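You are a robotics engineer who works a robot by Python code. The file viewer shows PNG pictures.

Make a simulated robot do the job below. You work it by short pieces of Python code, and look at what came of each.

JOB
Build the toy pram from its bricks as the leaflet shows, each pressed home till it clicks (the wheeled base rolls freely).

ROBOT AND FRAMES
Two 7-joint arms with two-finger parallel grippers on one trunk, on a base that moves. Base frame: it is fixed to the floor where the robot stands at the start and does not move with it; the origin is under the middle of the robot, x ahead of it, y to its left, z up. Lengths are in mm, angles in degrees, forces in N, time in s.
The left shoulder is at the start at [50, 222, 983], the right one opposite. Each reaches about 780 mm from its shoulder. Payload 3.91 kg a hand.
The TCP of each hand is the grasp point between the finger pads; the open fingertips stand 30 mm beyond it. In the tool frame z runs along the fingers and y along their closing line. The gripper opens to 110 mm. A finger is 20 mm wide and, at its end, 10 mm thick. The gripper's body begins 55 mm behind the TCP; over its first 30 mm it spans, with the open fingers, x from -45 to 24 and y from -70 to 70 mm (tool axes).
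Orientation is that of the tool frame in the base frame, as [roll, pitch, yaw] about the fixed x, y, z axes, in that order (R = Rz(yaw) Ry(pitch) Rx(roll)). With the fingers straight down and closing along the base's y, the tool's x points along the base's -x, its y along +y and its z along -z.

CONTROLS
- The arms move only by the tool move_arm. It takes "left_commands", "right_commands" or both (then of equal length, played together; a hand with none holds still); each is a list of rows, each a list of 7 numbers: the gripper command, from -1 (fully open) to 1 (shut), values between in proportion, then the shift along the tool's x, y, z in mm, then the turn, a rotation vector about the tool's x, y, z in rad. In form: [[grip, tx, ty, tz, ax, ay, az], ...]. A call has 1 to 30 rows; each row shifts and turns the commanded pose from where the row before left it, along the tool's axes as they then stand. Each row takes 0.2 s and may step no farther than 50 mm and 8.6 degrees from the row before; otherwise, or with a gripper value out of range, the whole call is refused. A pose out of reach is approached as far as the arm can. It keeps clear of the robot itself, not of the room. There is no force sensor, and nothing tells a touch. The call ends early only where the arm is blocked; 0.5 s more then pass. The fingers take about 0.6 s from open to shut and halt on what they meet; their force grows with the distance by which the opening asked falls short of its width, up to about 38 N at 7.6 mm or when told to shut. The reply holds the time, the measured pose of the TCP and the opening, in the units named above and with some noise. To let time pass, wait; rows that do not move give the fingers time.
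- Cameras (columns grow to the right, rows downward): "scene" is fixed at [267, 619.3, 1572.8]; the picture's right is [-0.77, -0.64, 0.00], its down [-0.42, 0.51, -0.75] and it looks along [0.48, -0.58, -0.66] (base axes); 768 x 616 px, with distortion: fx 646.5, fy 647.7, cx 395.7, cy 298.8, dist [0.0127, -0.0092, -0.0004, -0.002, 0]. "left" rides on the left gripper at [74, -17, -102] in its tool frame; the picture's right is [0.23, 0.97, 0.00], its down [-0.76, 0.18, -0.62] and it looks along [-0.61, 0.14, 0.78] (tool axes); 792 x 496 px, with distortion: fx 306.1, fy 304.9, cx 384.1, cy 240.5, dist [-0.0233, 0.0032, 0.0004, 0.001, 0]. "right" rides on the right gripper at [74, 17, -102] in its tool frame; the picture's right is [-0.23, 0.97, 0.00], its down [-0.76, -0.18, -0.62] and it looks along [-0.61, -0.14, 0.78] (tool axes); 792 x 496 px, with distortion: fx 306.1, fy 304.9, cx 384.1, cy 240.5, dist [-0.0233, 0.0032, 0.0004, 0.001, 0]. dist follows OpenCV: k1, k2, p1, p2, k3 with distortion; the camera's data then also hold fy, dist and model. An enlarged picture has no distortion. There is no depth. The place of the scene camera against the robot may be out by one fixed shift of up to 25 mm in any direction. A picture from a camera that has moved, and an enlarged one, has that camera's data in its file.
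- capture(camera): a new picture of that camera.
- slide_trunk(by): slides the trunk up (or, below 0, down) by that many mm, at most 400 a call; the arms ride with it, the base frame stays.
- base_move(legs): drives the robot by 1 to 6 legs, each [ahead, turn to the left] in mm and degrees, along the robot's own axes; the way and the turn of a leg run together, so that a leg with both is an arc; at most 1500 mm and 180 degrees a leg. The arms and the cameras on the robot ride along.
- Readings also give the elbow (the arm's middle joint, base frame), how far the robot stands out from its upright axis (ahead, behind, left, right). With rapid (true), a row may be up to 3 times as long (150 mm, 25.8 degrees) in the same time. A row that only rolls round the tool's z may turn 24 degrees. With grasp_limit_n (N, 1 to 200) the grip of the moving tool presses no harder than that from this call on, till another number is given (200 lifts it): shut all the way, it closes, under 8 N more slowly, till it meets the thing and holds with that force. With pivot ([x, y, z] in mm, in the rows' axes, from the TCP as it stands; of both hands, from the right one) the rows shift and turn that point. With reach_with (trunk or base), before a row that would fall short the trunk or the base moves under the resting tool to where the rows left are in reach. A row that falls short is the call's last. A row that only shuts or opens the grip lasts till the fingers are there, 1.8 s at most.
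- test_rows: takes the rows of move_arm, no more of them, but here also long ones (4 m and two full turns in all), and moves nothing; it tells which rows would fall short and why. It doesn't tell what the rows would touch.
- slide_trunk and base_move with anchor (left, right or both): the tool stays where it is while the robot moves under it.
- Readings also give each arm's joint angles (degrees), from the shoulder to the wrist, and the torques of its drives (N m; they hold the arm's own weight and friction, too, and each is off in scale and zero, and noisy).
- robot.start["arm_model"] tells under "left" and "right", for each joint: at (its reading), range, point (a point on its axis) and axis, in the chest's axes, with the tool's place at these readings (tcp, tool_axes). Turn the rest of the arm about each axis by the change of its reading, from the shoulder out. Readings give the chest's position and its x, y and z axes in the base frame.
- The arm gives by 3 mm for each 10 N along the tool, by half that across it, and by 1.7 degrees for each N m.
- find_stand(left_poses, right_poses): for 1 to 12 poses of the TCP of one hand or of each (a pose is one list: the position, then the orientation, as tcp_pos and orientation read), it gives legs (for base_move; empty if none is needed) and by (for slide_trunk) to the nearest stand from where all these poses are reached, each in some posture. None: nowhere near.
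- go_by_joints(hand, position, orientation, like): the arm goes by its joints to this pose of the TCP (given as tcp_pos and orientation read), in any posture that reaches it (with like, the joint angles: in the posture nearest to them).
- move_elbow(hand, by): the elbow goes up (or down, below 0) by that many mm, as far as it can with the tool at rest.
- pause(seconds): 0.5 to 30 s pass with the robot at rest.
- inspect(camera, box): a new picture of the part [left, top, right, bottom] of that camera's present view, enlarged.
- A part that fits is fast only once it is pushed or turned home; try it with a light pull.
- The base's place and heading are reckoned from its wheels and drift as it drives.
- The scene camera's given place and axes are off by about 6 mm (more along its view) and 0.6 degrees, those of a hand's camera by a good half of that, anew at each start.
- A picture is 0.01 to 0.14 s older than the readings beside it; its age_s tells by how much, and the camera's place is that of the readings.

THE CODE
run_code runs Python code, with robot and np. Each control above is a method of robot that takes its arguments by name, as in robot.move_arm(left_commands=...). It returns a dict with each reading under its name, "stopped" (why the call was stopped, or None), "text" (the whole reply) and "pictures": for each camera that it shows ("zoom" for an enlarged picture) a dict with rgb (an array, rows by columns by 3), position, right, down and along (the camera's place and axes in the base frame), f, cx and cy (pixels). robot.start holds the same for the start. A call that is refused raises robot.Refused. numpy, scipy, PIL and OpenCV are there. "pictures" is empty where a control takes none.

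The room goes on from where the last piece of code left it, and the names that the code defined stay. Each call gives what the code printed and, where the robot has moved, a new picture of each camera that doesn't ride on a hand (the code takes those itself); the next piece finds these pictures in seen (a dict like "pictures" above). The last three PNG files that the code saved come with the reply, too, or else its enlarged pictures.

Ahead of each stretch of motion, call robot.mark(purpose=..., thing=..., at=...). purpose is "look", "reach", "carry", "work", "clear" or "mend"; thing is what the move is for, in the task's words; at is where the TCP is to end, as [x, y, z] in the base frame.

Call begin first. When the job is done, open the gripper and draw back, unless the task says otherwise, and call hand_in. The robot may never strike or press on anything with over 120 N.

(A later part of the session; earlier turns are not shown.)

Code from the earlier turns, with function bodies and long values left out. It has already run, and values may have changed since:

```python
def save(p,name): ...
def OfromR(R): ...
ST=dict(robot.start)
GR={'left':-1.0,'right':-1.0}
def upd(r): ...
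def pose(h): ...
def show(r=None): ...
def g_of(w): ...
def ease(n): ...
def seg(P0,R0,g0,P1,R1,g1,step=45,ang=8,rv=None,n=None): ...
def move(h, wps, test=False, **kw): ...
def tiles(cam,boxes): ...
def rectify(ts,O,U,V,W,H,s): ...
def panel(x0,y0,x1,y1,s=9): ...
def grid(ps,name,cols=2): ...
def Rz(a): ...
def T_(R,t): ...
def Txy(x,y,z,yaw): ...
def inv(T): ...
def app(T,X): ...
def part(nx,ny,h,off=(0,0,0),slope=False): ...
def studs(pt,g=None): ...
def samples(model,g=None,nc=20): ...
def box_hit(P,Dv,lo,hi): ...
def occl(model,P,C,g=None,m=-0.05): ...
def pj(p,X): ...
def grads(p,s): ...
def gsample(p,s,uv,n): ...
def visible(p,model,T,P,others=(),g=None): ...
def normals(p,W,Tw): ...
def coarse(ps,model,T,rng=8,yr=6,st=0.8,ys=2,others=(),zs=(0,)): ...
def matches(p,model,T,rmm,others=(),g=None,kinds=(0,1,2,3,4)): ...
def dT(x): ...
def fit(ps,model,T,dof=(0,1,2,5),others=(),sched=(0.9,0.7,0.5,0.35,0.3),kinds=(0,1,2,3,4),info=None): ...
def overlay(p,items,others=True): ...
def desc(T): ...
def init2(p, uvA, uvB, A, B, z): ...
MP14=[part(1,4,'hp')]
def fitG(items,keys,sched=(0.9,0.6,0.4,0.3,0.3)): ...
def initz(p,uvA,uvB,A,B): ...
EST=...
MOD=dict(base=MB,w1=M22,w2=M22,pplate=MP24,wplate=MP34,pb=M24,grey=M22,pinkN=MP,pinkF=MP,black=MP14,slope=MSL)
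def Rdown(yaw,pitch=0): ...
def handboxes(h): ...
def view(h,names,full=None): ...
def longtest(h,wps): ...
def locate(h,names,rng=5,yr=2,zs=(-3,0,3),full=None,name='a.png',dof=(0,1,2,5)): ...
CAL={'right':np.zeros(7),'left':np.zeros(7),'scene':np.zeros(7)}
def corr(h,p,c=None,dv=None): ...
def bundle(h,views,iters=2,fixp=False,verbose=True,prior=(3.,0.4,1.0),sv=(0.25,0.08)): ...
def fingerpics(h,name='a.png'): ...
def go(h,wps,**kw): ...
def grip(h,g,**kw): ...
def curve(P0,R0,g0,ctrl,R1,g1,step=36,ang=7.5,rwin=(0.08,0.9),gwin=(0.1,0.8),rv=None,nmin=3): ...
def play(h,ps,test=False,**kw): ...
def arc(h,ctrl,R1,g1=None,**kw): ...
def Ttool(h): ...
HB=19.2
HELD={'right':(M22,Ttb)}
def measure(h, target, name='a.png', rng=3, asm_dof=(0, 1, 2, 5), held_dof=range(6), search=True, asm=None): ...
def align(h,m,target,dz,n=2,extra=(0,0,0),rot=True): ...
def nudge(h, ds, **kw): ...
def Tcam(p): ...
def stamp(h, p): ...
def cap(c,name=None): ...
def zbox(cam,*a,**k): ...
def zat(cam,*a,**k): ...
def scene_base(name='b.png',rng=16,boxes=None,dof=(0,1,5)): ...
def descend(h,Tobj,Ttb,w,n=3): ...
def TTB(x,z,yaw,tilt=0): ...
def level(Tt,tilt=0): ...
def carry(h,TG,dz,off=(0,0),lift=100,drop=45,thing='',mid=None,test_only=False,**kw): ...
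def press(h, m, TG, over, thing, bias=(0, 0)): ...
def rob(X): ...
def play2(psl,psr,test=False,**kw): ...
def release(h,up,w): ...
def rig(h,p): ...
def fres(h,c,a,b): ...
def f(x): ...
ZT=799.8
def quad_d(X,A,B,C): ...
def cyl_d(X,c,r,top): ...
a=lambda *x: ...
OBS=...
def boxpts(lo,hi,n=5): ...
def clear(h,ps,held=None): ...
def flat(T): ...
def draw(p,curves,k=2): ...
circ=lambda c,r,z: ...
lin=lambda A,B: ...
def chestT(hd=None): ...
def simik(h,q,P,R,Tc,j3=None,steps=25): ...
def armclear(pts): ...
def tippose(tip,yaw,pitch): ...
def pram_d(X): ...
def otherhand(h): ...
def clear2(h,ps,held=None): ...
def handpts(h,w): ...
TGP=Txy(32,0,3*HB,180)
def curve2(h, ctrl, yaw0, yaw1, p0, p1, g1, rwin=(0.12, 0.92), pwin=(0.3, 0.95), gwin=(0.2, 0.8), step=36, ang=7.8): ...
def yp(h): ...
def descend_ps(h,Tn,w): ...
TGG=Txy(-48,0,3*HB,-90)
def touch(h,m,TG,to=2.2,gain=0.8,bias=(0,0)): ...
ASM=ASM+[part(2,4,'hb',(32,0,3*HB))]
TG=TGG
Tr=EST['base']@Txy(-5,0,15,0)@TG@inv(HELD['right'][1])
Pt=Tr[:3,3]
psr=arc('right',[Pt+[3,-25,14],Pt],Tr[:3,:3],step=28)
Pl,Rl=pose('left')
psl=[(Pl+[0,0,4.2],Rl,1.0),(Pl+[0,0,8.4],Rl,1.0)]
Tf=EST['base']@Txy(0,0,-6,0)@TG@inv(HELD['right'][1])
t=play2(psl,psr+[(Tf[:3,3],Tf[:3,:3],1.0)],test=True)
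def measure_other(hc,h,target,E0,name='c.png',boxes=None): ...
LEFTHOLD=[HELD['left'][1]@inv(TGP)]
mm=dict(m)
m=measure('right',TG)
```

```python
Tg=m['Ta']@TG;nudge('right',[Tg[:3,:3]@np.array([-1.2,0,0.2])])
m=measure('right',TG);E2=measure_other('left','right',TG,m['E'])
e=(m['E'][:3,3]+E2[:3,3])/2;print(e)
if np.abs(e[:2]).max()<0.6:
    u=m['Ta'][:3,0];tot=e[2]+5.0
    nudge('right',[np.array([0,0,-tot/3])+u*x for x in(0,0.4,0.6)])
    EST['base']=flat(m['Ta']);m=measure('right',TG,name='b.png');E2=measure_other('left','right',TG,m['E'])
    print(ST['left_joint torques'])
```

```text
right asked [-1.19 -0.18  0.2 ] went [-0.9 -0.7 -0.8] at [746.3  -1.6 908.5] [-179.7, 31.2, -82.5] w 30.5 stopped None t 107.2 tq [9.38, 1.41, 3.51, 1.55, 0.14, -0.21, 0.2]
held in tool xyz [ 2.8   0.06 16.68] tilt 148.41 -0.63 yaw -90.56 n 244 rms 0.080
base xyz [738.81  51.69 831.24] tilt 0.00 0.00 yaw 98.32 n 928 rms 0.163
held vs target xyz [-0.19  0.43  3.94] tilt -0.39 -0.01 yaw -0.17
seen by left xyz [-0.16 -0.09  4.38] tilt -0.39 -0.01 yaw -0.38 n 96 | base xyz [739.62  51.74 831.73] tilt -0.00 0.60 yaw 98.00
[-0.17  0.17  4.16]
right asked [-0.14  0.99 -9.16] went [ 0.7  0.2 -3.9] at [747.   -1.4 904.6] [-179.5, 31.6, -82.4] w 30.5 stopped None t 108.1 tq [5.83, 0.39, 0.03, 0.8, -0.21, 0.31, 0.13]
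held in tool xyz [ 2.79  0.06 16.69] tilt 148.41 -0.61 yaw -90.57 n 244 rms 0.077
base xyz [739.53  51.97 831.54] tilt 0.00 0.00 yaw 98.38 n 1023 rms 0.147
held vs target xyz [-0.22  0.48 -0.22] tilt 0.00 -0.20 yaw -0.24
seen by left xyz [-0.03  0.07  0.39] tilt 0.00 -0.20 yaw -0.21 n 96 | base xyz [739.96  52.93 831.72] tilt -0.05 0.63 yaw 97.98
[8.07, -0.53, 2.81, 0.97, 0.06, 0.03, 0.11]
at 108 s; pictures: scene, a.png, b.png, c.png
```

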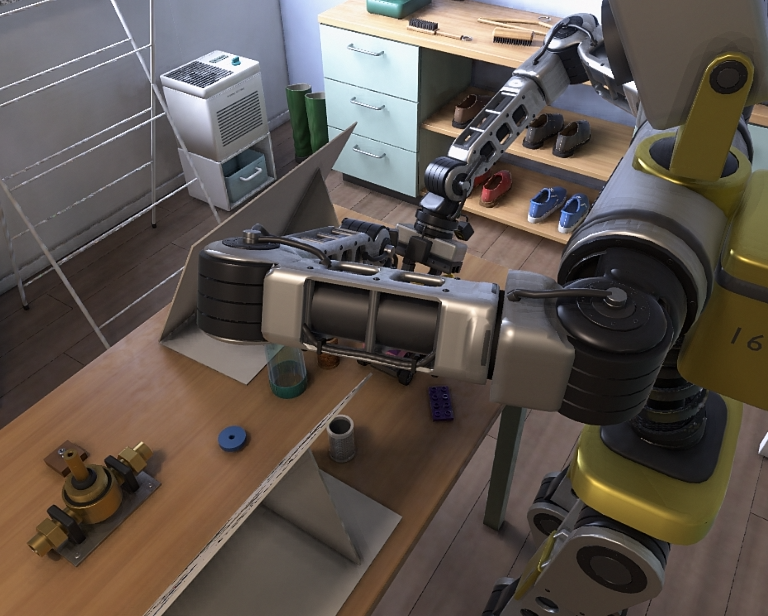

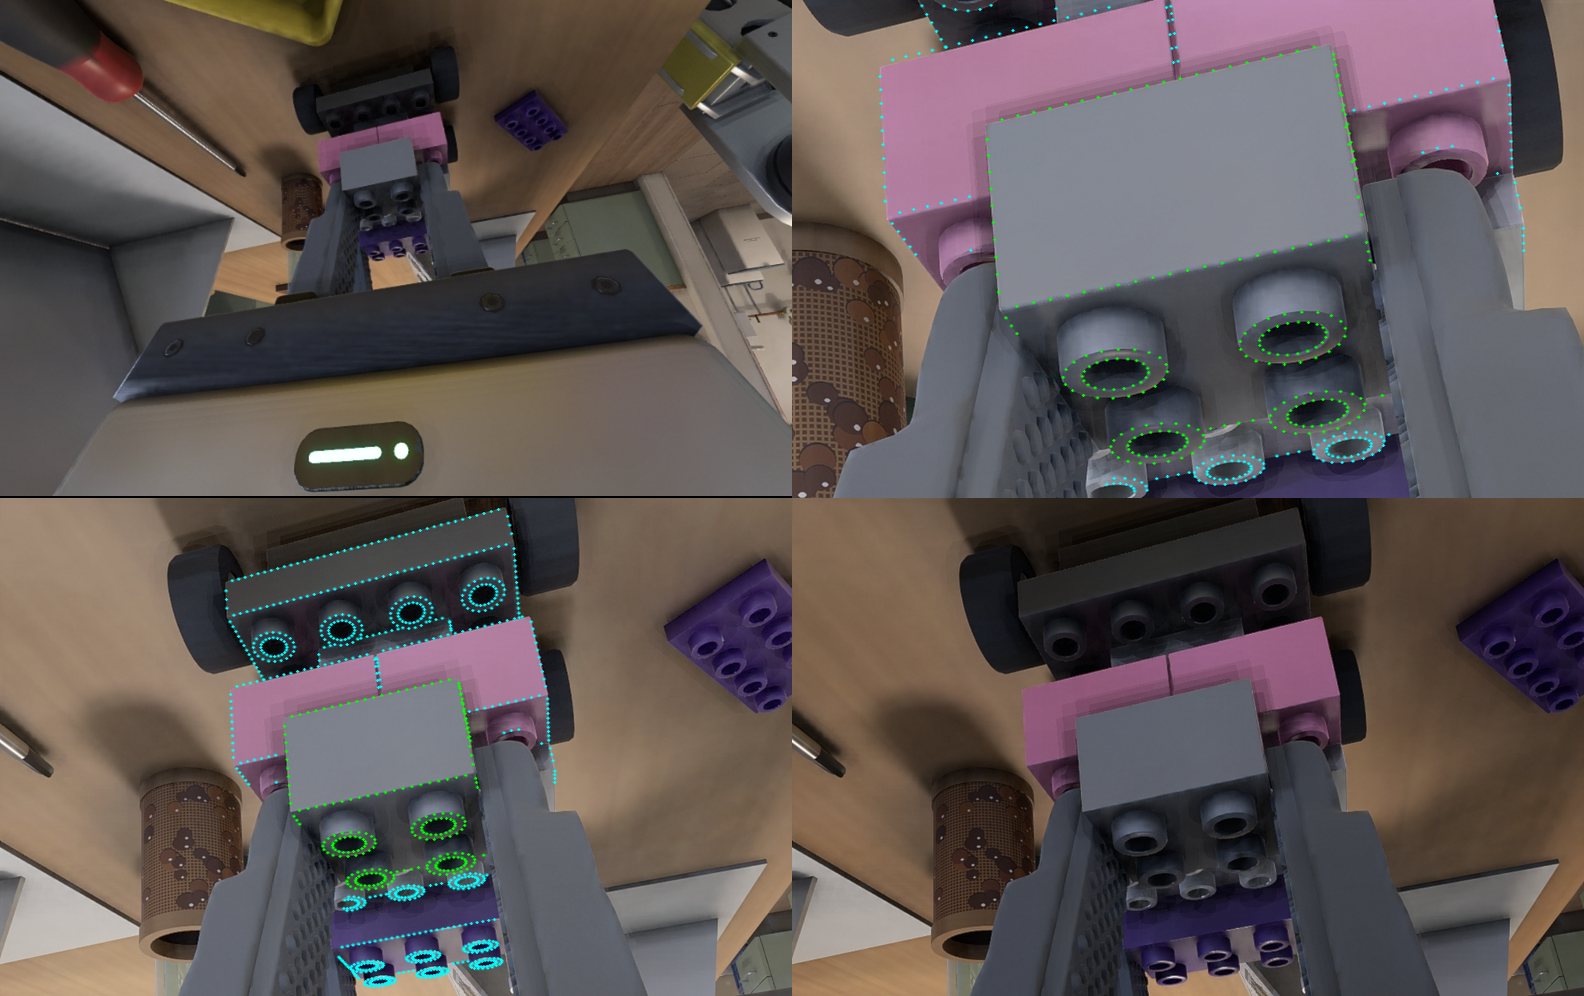

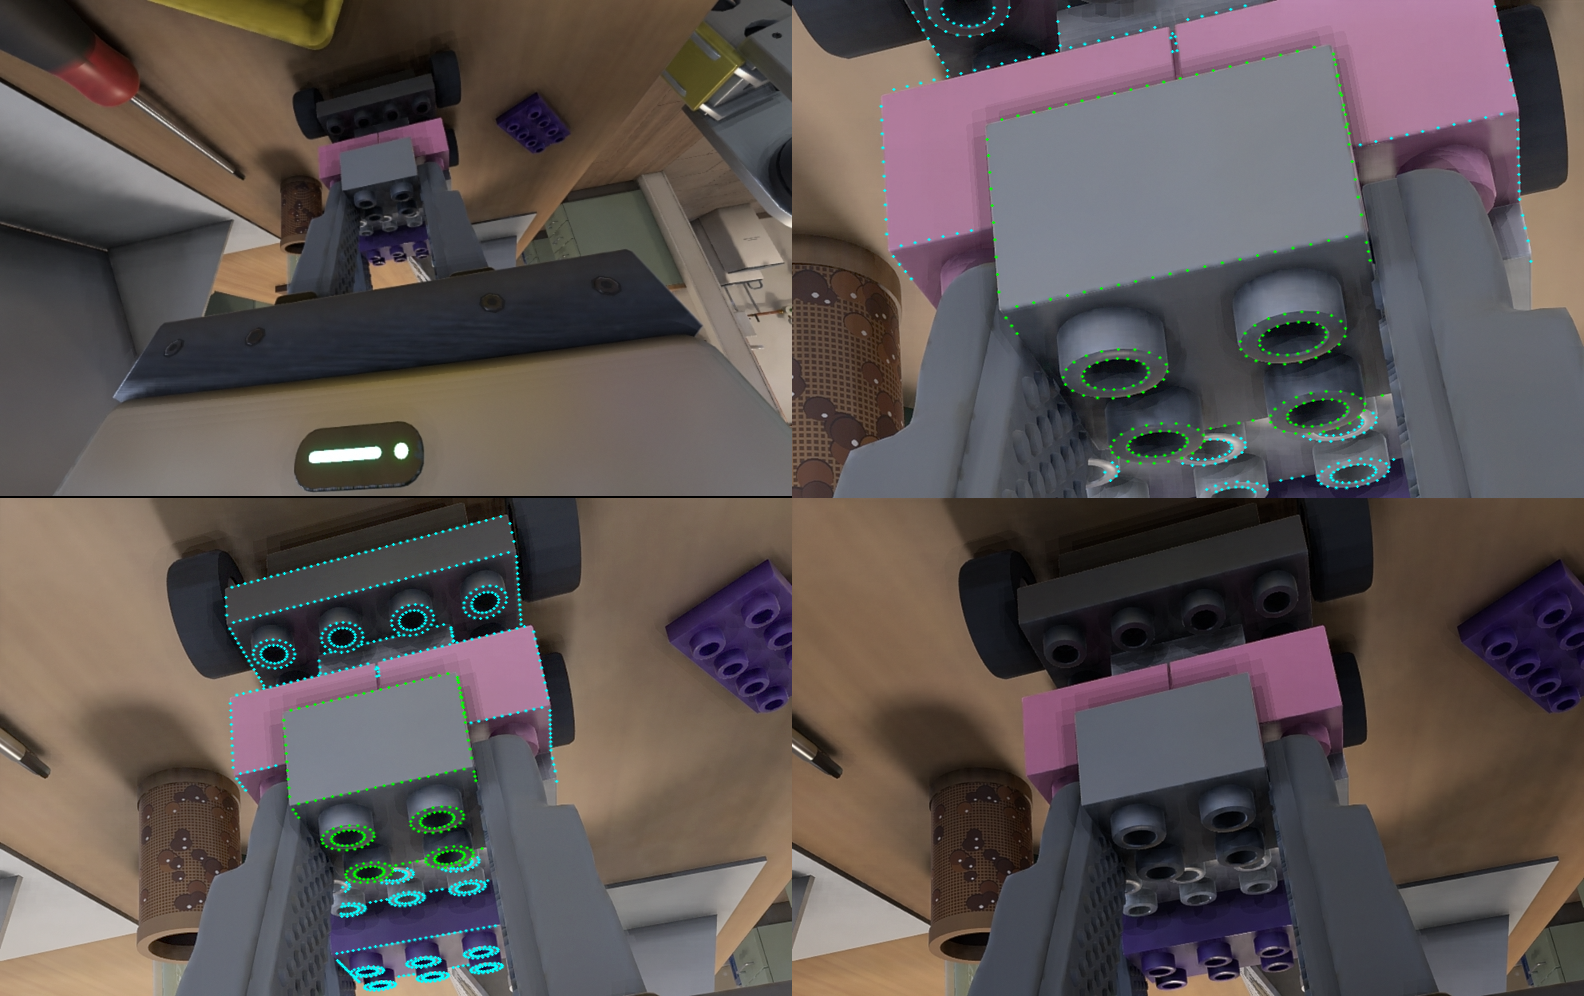

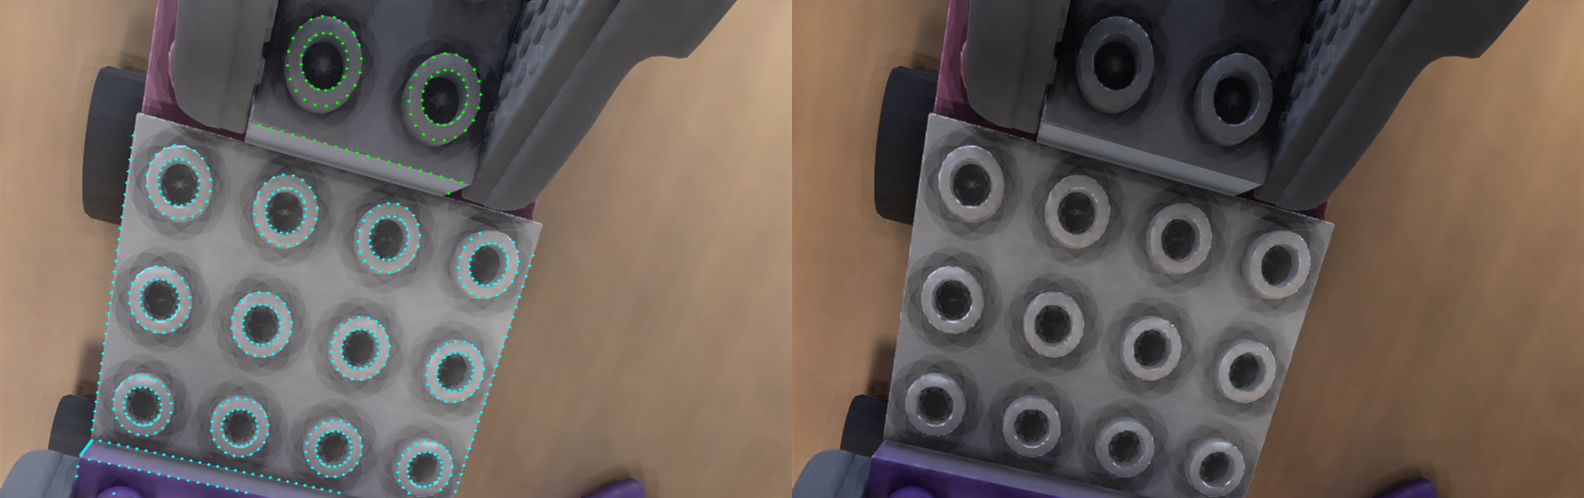

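```python
robot.mark(purpose='clear',thing='dark grey 2x2 brick',at=[750.,-25.,935.])
u=m['Ta'][:3,0];R=pose('right')[1];d=R.T@(np.array([0,0,5.0])-u*1.0)
upd(robot.move_arm(right_commands=[[1,*map(float,d),0,0,0],[g_of(48),0,0,0,0,0,0]]));GR['right']=g_of(48)
m=measure('right',TG,name='b.png');E2=measure_other('left','right',TG,m['E'])
ASM=ASM+[part(2,2,'hb',(-48,0,3*HB))];MOD['base']=ASM
OBS['driver']=lambda X:np.maximum(quad_d(X,a(878,-45,814),a(897,-135,814),a(878,-45,815))-15,0)
OBS['tray']=lambda X:quad_d(X,a(765,-22,822),a(706,-122,822),a(842,-66,822))
EST['black']=Txy(1051,-190,ZT+6.2,-71)
TtbB1=TTB(-6.7,29.5,90,tilt=-30);Tg=EST['black']@inv(TtbB1);print(desc(Tg))
Pt=Tg[:3,3]-Tg[:3,2]*30+[0,0,12];P0=pose('right')[0];y0,p0=yp('right')
ps=curve2('right',[P0+[6,-45,60],[780,-230,960],[930,-235,920],Pt],y0,19,p0,-30,g_of(44),rwin=(0.12,0.85),pwin=(0.25,0.85))
print(np.array([np.r_[p[0],OfromR(p[1])] for p in ps]))
full=ps+[(Tg[:3,3],Tg[:3,:3],g_of(36))]
clear2('right',full[1:]);print(play('right',full,test=True))
q=ST['right_joint angles']
for P,R,g in full[3::4]+full[-1:]:
    q,e,pts=simik('right',q,P,R,chestT(),steps=8);print(q.round(0),pts[3].round(0),armclear(pts))
```

```text
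held in tool xyz [ 2.14 -0.18 15.67] tilt 148.52 -0.32 yaw -90.76 n 295 rms 0.074
base xyz [739.35  53.26 832.83] tilt 0.00 0.00 yaw 98.51 n 1338 rms 0.157
held vs target xyz [-0.17  0.3   0.15] tilt -0.29 -0.04 yaw -0.24
seen by left xyz [0.04 0.11 0.69] tilt -0.29 -0.04 yaw -0.18 n 133 | base xyz [740.12  53.49 832.39] tilt -0.02 0.56 yaw 97.99
xyz [1043.15 -192.7   831.48] tilt 180.00 -30.00 yaw 19.00
[[ 748.89  -13.81  918.16  180.     31.2   -82.55]
 [ 754.97  -43.54  933.28  180.     31.2   -82.08]
 [ 761.06  -65.    939.61  180.     31.2   -74.58]
 [ 768.85  -86.46  943.66  180.     31.2   -67.08]
 [ 777.14 -104.89  945.68  180.     28.3   -60.51]
 [ 786.06 -121.32  946.41  180.     23.87  -54.46]
 [ 796.26 -136.99  946.15  180.     19.43  -48.41]
 [ 807.75 -151.7   944.96  180.     14.99  -42.36]
 [ 820.51 -165.21  942.9   180.     10.56  -36.31]
 [ 834.49 -177.29  940.01  180.      6.12  -30.27]
 [ 849.54 -187.77  936.36  180.      1.69  -24.22]
 [ 865.5  -196.49  932.03  180.     -2.75  -18.17]
 [ 882.17 -203.4   927.12  180.     -7.18  -12.12]
 [ 899.34 -208.47  921.69  180.    -11.62   -6.07]
 [ 916.79 -211.79  915.84  180.    -16.05   -0.02]
 [ 934.35 -213.44  909.63  180.    -20.49    6.03]
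 [ 951.88 -213.54  903.1   180.    -24.92   12.08]
 [ 969.25 -212.23  896.29  180.    -29.36   18.13]
 [ 998.88 -206.91  883.77  180.    -30.     19.  ]
 [1020.12 -200.75  873.88  180.    -30.     19.  ]
 [1028.97 -197.59  869.46  180.    -30.     19.  ]]
clearance {'st1': 36, 'tray': 80, 'gusset': 37, 'pram': 21, 'driver': 59}
to other hand 59
('every row is in reach', 22)
[  94.   57. -119.  106.  -63.   50.  109.] [ 660. -391. 1231.] {'st1': 148, 'st2': 446}
[  98.   54. -120.   98.  -72.   65.   88.] [ 668. -381. 1246.] {'st1': 122, 'st2': 451}
[  97.   53. -120.   94.  -90.   64.   69.] [ 671. -378. 1243.] {'st1': 110, 'st2': 451}
[  92.   54. -120.   88. -105.   46.   48.] [ 670. -379. 1225.] {'st1': 97, 'st2': 451}
[  82.   41. -119.   61.  -86.   28.   15.] [ 703. -327. 1188.] {'st1': 50, 'st2': 451}
[  74.   31. -118.   41.  -68.   26.   -3.] [ 715. -279. 1150.] {'st1': 45, 'st2': 450}
at 109 s; pictures: scene, b.png, c.png
```

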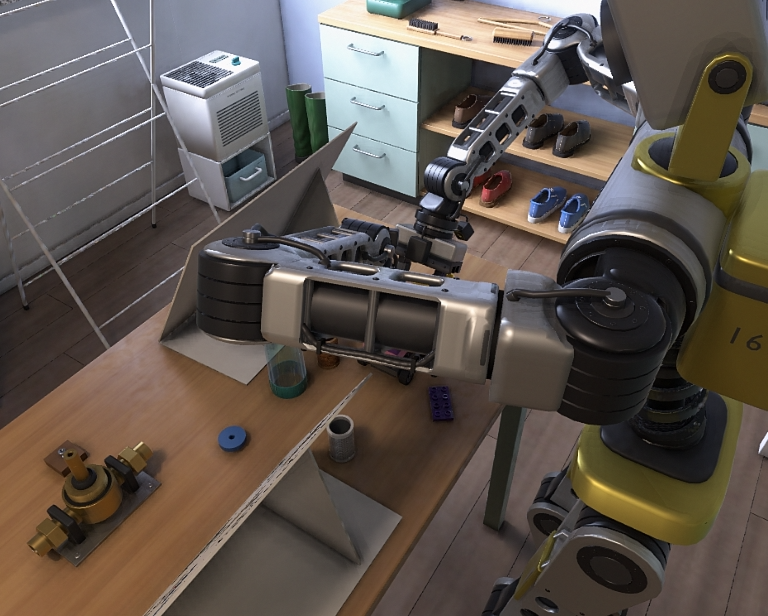

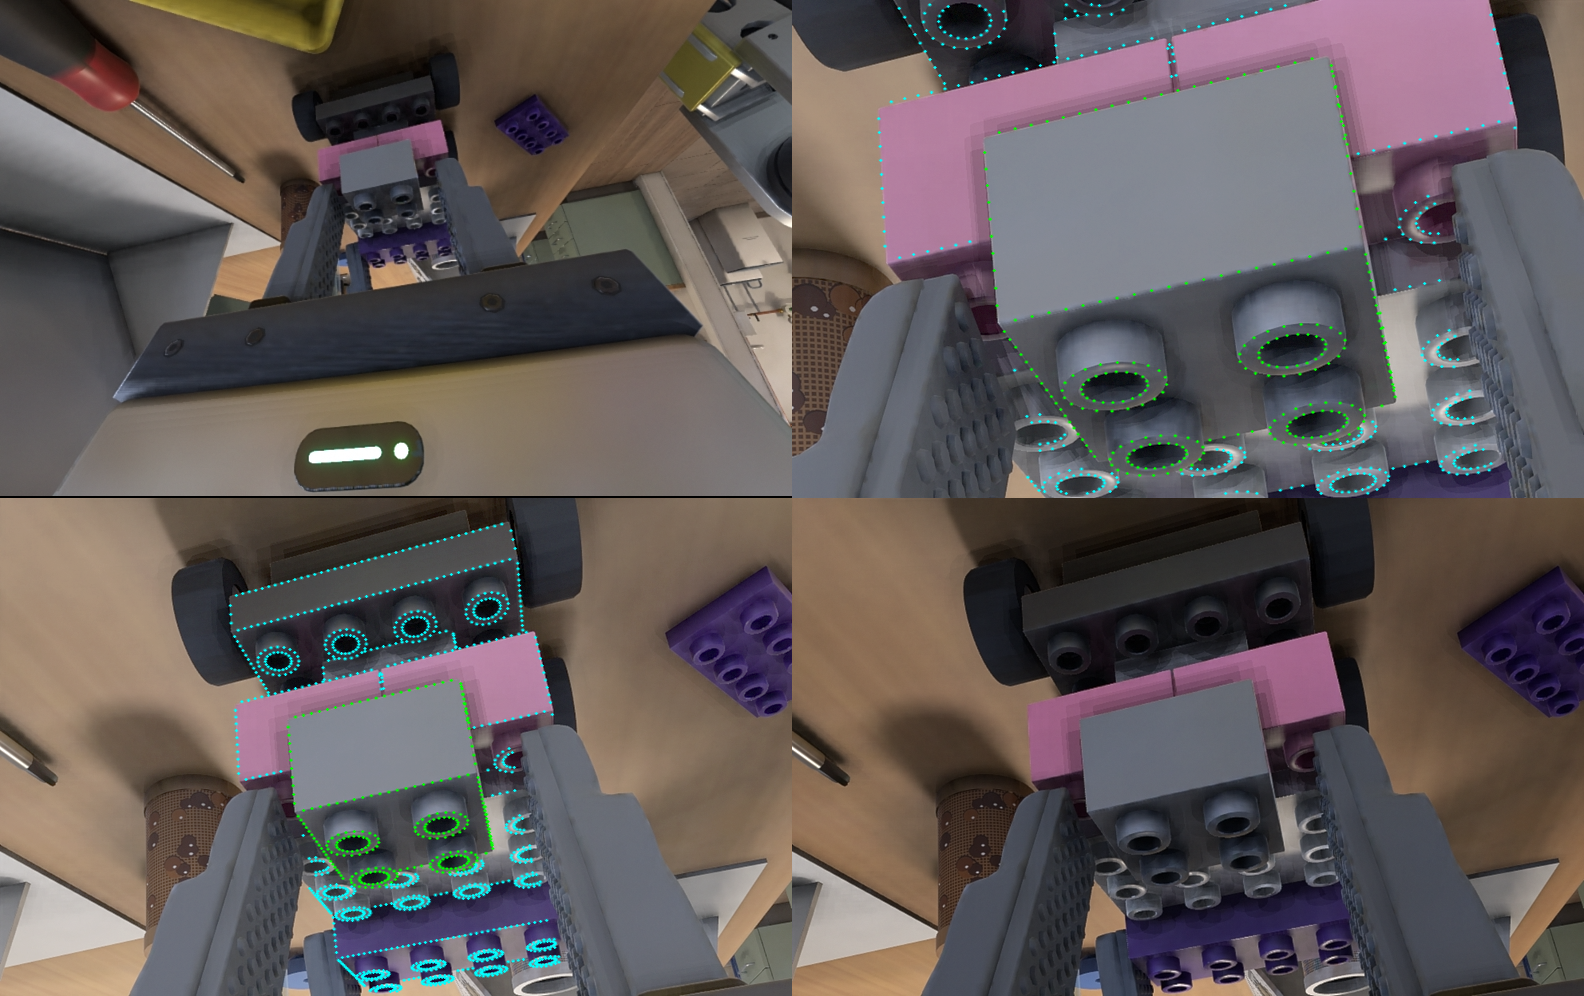

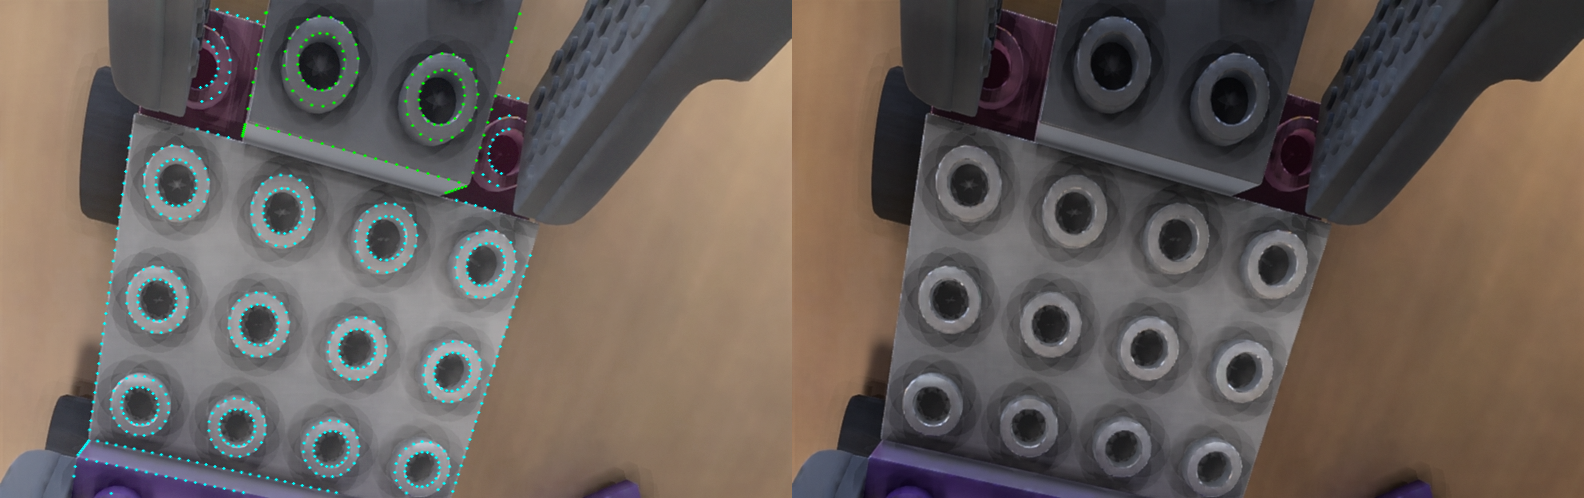

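```python
robot.mark(purpose='reach',thing='black 1x4 plate',at=[float(x) for x in Tg[:3,3]])
play('right',ps);print(ST['left_tcp_pos'],ST['left_joint torques'])
v=locate('right',['black'],rng=9,yr=8,zs=(-2,0,2));v['cal']=CAL['right'].copy();print('in tool',desc(inv(Ttool('right'))@v['T']['black']))
save(cap('left'),'left.png')
```

```text
right at [1028.4 -199.8  867.5] err [-0.57 -2.21 -1.96] rot err [0.08 0.03 0.15] w 44.0 t 113.5 q [78.2, 40.7, -111.9, 57.4, -87.9, 30.8, 11.9] elb [704.2, -325.8, 1173.6] chest z 1227.0
[734.7, 89.5, 906.5] [8.65, -0.71, 2.35, -0.01, -0.02, 0.14, -0.02]
black xyz [1051.97 -189.8   805.72] tilt 0.00 0.00 yaw -72.26 n 266 rms 0.104
in tool xyz [-8.77 -1.62 66.28] tilt 150.01 0.78 yaw 91.18
at 114 s; pictures: scene, a.png, left.png
```

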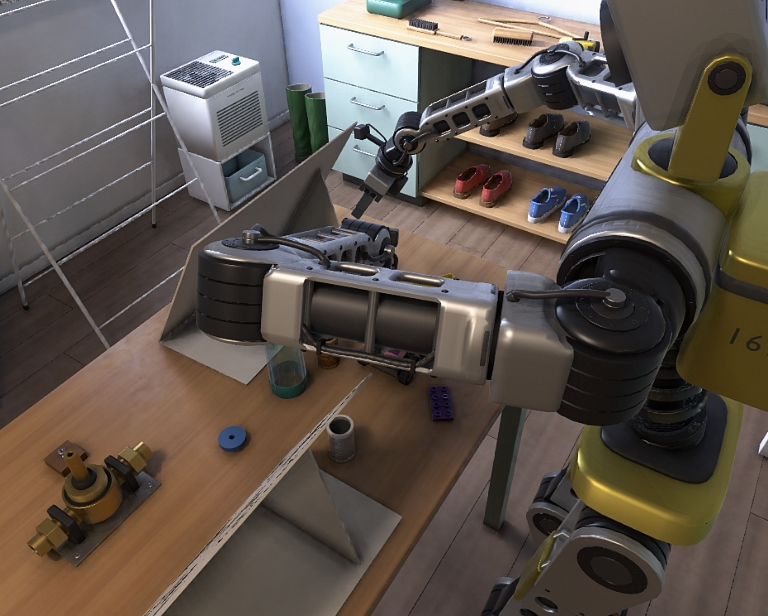

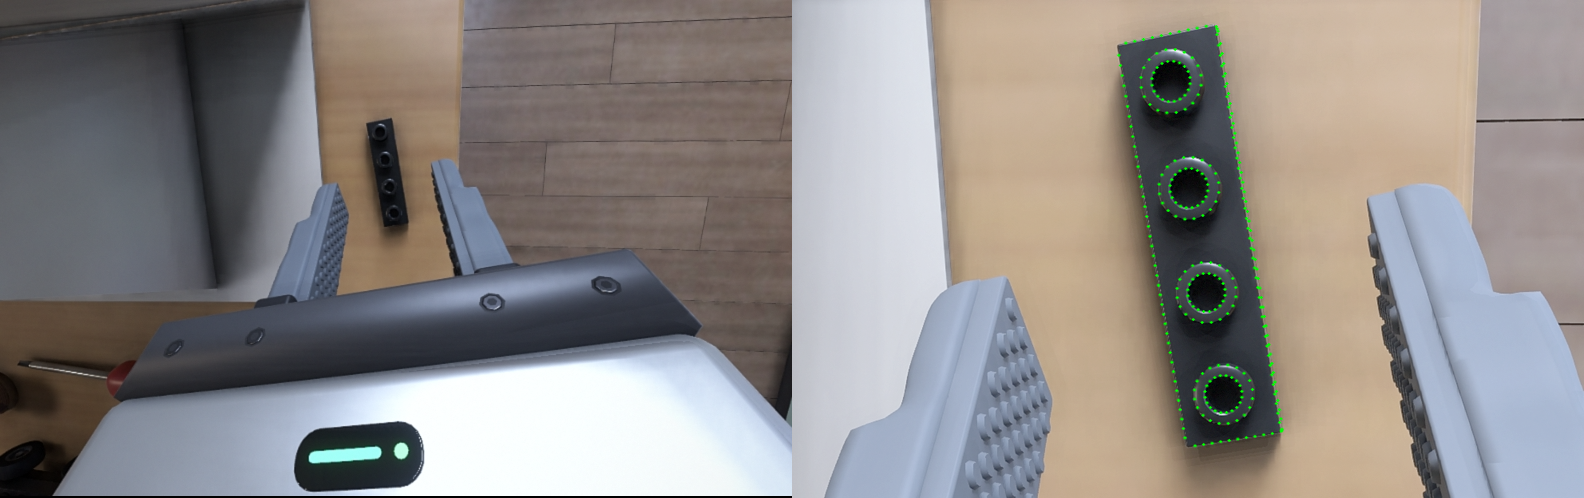

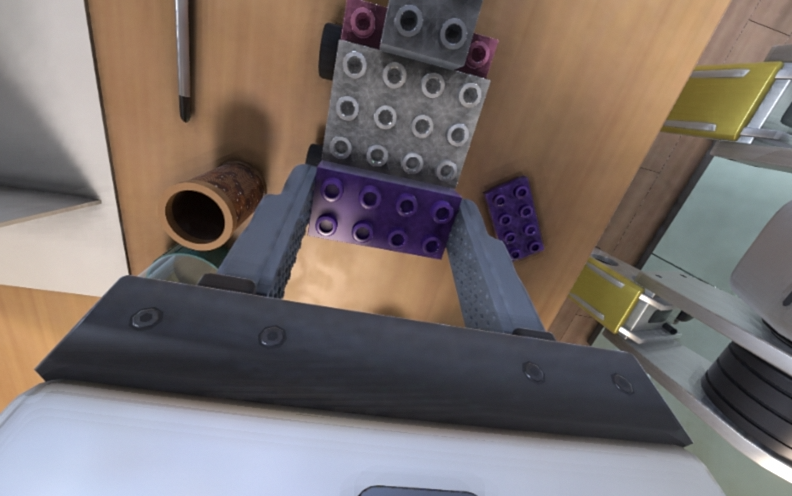

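```python
EST['black']=v['T']['black']
def lowcorner(Tm,h=6.2):
    # height of the lowest fingertip corner over the part's underside, and its place in the part's frame
    C=app(inv(Tm),np.array([[10,0,30.],[-10,0,30.]]));c=C[C[:,2].argmin()];return c[2]+h,c[:2]
Tn=EST['black']@inv(TtbB1);P0,R0=pose('right')
play('right',[(P0+(Tn[:3,3]-P0)*np.array([s,s,sz]),R,g) for (P,R,g),s,sz in zip(seg(P0,R0,GR['right'],Tn[:3,3],Tn[:3,:3],g_of(30),n=3),[0.55,0.95,1],[0.45,0.85,1])])
v=locate('right',['black'],rng=3,yr=2,zs=(-2,0,2));v['cal']=CAL['right'].copy();Tm=inv(Ttool('right'))@v['T']['black'];print('in tool',desc(Tm),TtbB1[:3,3],lowcorner(Tm),ST['right_joint torques'])
```

```text
right at [1044.5 -190.9  832.5] err [0.44 1.43 1.3 ] rot err [-0.27 -0.3   0.06] w 29.8 t 114.5 q [71.4, 32.8, -108.1, 43.0, -82.6, 29.2, 4.3] elb [713.0, -288.5, 1142.7] chest z 1227.0
black xyz [1051.92 -189.52  806.99] tilt 0.00 0.00 yaw -72.23 n 289 rms 0.125
in tool xyz [-6.36  0.8  25.82] tilt 149.80 -0.29 yaw 90.19 [-5.55  0.   26.22] (np.float64(0.7556834241075636), array([-0.77, -1.04])) [14.54, 2.08, 2.8, -0.93, -0.04, -0.69, 0.23]
at 114 s; pictures: scene, a.png
```

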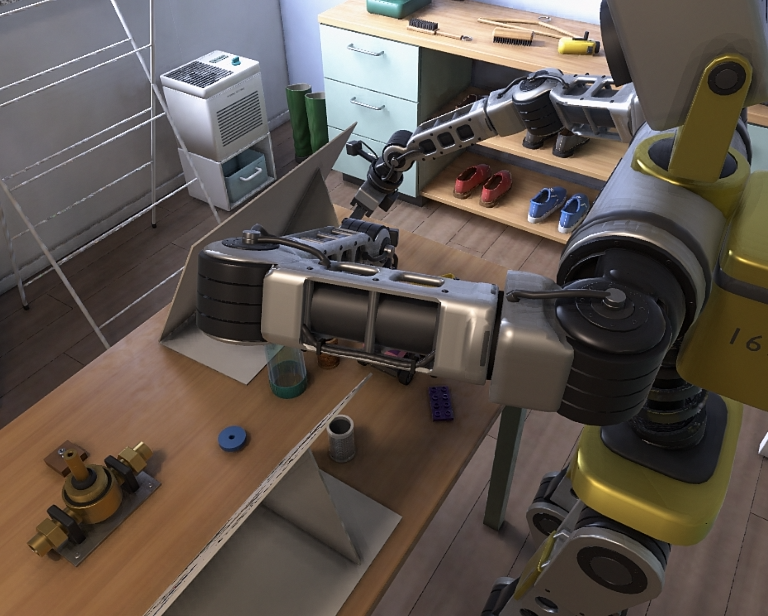

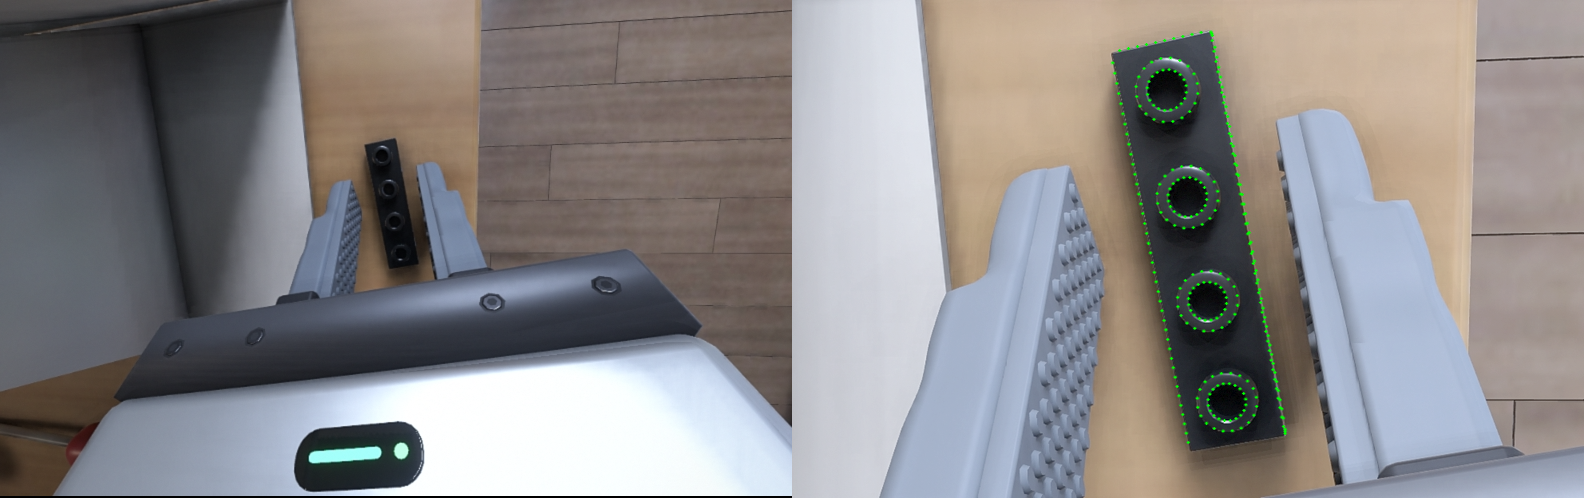

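```python
import inspect as _i
show()
ps_=cap('scene','s.png');pr_=cap('right','r.png');pl_=cap('left','l.png')
```

```text
left [734.7, 89.5, 906.5] [180.0, -14.1, -82.2] w 62.5 q [90.8, 18.0, -117.7, 101.1, -92.3, 49.0, -9.5] elb [639.1, 373.1, 1222.7]
right [1044.5, -190.9, 832.5] [179.6, -30.2, 18.0] w 29.8 q [71.4, 32.8, -108.1, 43.0, -82.6, 29.2, 4.3] elb [713.0, -288.5, 1142.7]
t 114.5 base [355.6, 27.5, 9.8] chest [356.6, 24.4, 1227.0] stopped None
at 114 s; pictures: s.png, r.png, l.png
```

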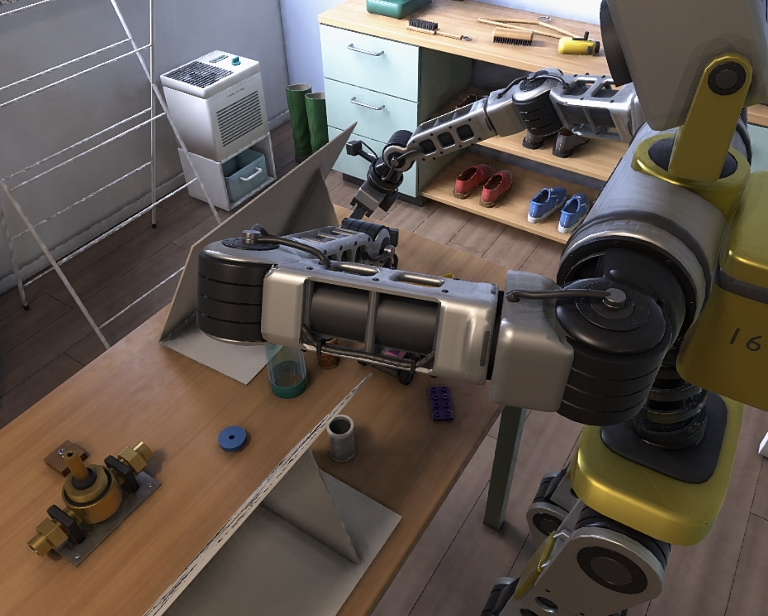

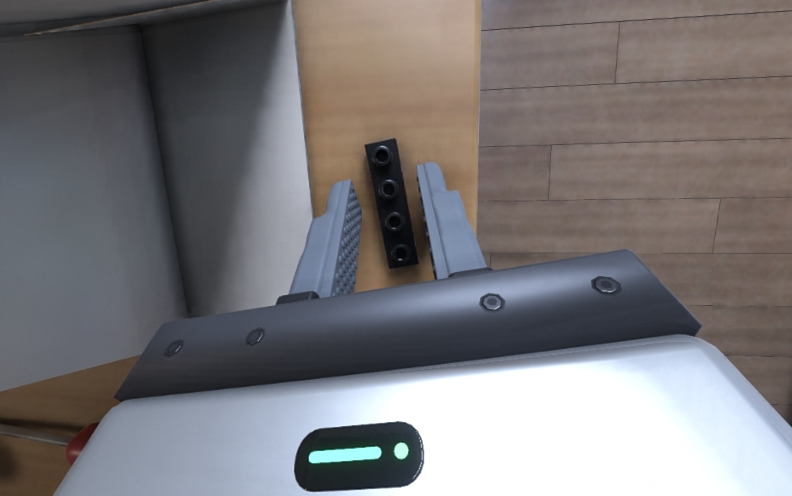

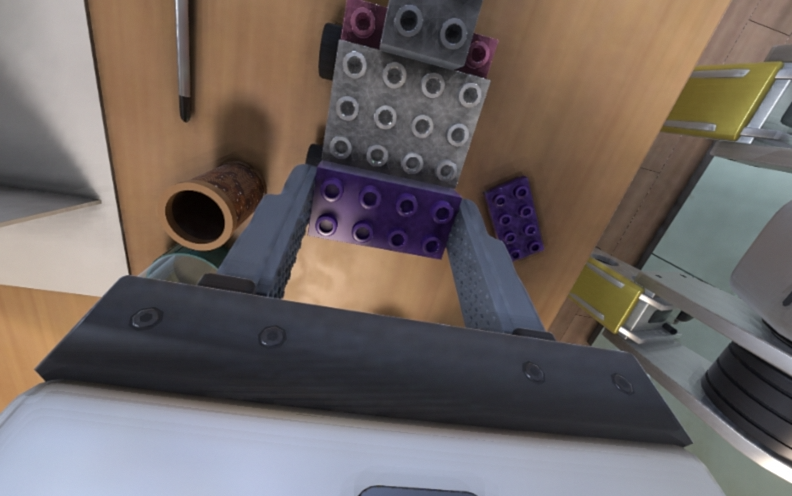

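```python
print(desc(Tm),lowcorner(Tm));print([k for k in EST],[k for k in MOD])
robot.mark(purpose='reach',thing='black 1x4 plate',at=[float(x) for x in pose('right')[0]])
grip('right',1.0,grasp_limit_n=15)
pr_=cap('right','r.png')
```

```text
xyz [-6.36  0.8  25.82] tilt 149.80 -0.29 yaw 90.19 (np.float64(0.7556834241075636), array([-0.77, -1.04]))
['base', 'w1', 'w2', 'pplate', 'wplate', 'pb', 'grey', 'pinkN', 'pinkF', 'black', 'w2old'] ['base', 'w1', 'w2', 'pplate', 'wplate', 'pb', 'grey', 'pinkN', 'pinkF', 'black', 'slope', 'w2old']
right grip 15.2 [1044.8, -192.0, 832.1] None
at 116 s; pictures: scene, r.png
```

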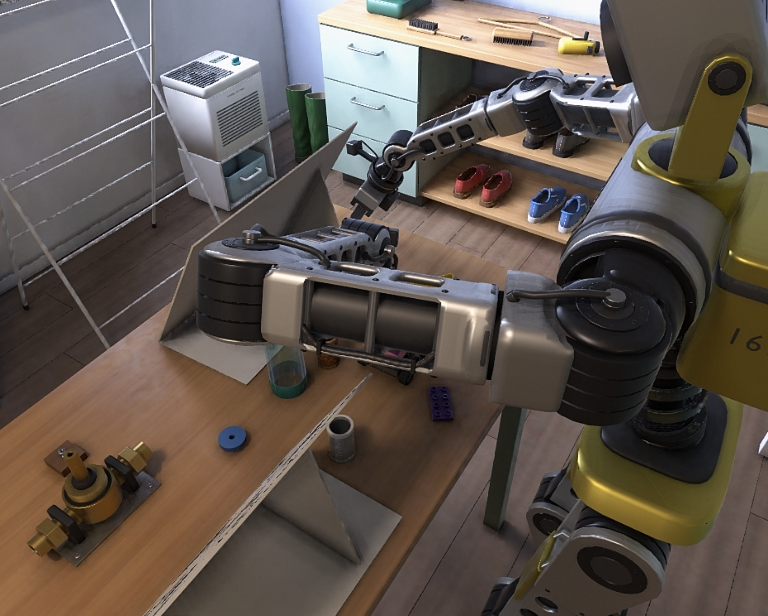

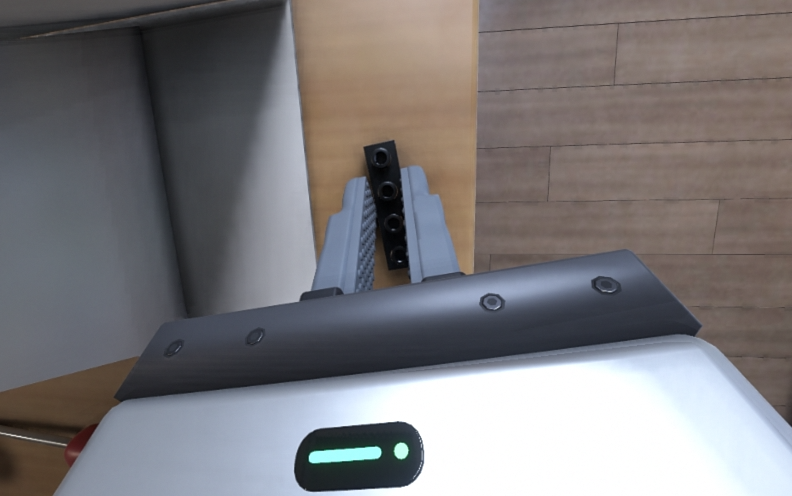

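```python
EST['black']=flat(Ttool('right')@Tm) if False else Ttool('right')@Tm
v=locate('right',['black'],rng=2,yr=1,zs=(0,),dof=(0,1,2,5))
Tm2=inv(Ttool('right'))@v['T']['black'];print(desc(Tm2),lowcorner(Tm2))
HELD['right']=(MP14,Tm2)
P0,R0=pose('right')
Tset=Txy(850,-205,ZT+6.2,-76)
Tn=Tset@inv(Tm2);print(desc(Tn),OfromR(Tn[:3,:3]))
Pt=Tn[:3,3]
ps=arc('right',[P0+[-15,-3,30],Pt+[30,0,40],Pt+[0,0,25],Pt+[0,0,3]],Tn[:3,:3])
print(np.array([np.r_[p[0],OfromR(p[1])] for p in ps]).round(1));clear2('right',ps,(MP14,Tm2,15));print(play('right',ps,test=True))
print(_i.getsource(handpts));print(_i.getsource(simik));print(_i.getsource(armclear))
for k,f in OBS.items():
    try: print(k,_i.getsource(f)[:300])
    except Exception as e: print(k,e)
```

```text
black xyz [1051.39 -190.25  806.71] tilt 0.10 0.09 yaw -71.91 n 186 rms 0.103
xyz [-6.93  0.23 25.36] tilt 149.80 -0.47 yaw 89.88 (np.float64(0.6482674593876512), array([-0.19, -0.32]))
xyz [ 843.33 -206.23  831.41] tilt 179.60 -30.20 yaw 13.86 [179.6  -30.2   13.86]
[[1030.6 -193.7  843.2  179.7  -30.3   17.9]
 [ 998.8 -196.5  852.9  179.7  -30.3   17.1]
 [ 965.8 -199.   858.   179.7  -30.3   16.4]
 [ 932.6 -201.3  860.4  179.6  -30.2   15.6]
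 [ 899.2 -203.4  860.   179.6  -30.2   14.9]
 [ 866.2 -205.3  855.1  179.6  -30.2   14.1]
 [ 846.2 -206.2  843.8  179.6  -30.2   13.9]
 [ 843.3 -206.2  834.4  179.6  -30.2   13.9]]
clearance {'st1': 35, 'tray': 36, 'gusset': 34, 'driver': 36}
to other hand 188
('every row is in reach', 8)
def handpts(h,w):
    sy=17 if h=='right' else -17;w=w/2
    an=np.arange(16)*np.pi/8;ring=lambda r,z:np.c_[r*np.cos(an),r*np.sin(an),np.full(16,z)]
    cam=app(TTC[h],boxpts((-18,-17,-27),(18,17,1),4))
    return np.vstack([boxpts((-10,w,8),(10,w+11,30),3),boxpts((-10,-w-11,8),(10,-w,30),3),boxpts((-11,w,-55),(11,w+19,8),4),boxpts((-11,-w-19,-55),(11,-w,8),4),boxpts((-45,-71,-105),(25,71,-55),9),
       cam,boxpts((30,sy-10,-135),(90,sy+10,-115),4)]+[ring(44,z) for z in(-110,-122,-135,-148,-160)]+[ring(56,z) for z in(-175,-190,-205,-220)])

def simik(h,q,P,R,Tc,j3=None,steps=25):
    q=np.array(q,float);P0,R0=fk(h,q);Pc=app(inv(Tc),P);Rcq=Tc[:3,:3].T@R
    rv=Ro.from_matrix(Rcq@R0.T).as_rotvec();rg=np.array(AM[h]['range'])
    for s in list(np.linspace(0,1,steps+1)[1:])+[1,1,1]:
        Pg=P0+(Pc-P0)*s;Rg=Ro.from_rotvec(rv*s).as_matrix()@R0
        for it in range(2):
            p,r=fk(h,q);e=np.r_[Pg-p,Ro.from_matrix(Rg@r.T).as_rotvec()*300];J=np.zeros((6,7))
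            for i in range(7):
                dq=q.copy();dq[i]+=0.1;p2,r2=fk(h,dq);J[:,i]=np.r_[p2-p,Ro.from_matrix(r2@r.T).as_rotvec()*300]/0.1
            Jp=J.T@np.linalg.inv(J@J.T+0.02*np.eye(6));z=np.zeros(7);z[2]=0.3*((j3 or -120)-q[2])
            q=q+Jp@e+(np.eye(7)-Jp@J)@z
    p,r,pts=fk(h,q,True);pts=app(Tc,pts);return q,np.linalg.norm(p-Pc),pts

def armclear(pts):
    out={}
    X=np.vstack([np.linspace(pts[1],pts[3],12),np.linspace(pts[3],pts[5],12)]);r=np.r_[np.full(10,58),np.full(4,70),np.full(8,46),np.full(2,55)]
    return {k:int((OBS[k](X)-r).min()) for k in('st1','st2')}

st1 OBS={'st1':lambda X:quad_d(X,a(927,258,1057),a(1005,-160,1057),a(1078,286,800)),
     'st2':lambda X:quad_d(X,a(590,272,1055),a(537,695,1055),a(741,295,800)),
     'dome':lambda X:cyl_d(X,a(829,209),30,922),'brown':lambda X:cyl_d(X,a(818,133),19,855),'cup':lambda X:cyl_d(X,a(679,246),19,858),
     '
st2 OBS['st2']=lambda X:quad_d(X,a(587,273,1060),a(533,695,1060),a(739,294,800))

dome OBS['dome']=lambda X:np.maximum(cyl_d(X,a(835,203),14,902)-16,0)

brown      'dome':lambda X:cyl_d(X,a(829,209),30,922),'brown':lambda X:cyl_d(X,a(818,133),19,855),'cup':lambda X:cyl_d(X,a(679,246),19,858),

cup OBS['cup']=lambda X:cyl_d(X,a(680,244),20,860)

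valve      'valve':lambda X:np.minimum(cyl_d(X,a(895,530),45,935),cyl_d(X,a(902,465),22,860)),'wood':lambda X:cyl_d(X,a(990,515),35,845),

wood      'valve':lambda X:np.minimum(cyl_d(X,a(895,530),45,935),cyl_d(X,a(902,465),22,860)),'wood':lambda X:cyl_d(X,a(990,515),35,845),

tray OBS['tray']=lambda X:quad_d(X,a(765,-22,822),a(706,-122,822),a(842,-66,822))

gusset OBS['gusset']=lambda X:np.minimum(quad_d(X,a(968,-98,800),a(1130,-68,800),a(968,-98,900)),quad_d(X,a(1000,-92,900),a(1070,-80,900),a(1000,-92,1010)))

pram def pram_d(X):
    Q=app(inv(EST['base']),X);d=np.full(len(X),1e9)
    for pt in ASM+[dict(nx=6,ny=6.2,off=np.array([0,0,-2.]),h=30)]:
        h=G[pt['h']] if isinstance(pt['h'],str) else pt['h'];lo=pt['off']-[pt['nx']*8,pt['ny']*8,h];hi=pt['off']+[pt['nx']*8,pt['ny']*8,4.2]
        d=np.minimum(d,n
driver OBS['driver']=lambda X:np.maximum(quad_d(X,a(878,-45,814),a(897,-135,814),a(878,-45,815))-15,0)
at 116 s; pictures: scene, a.png
```

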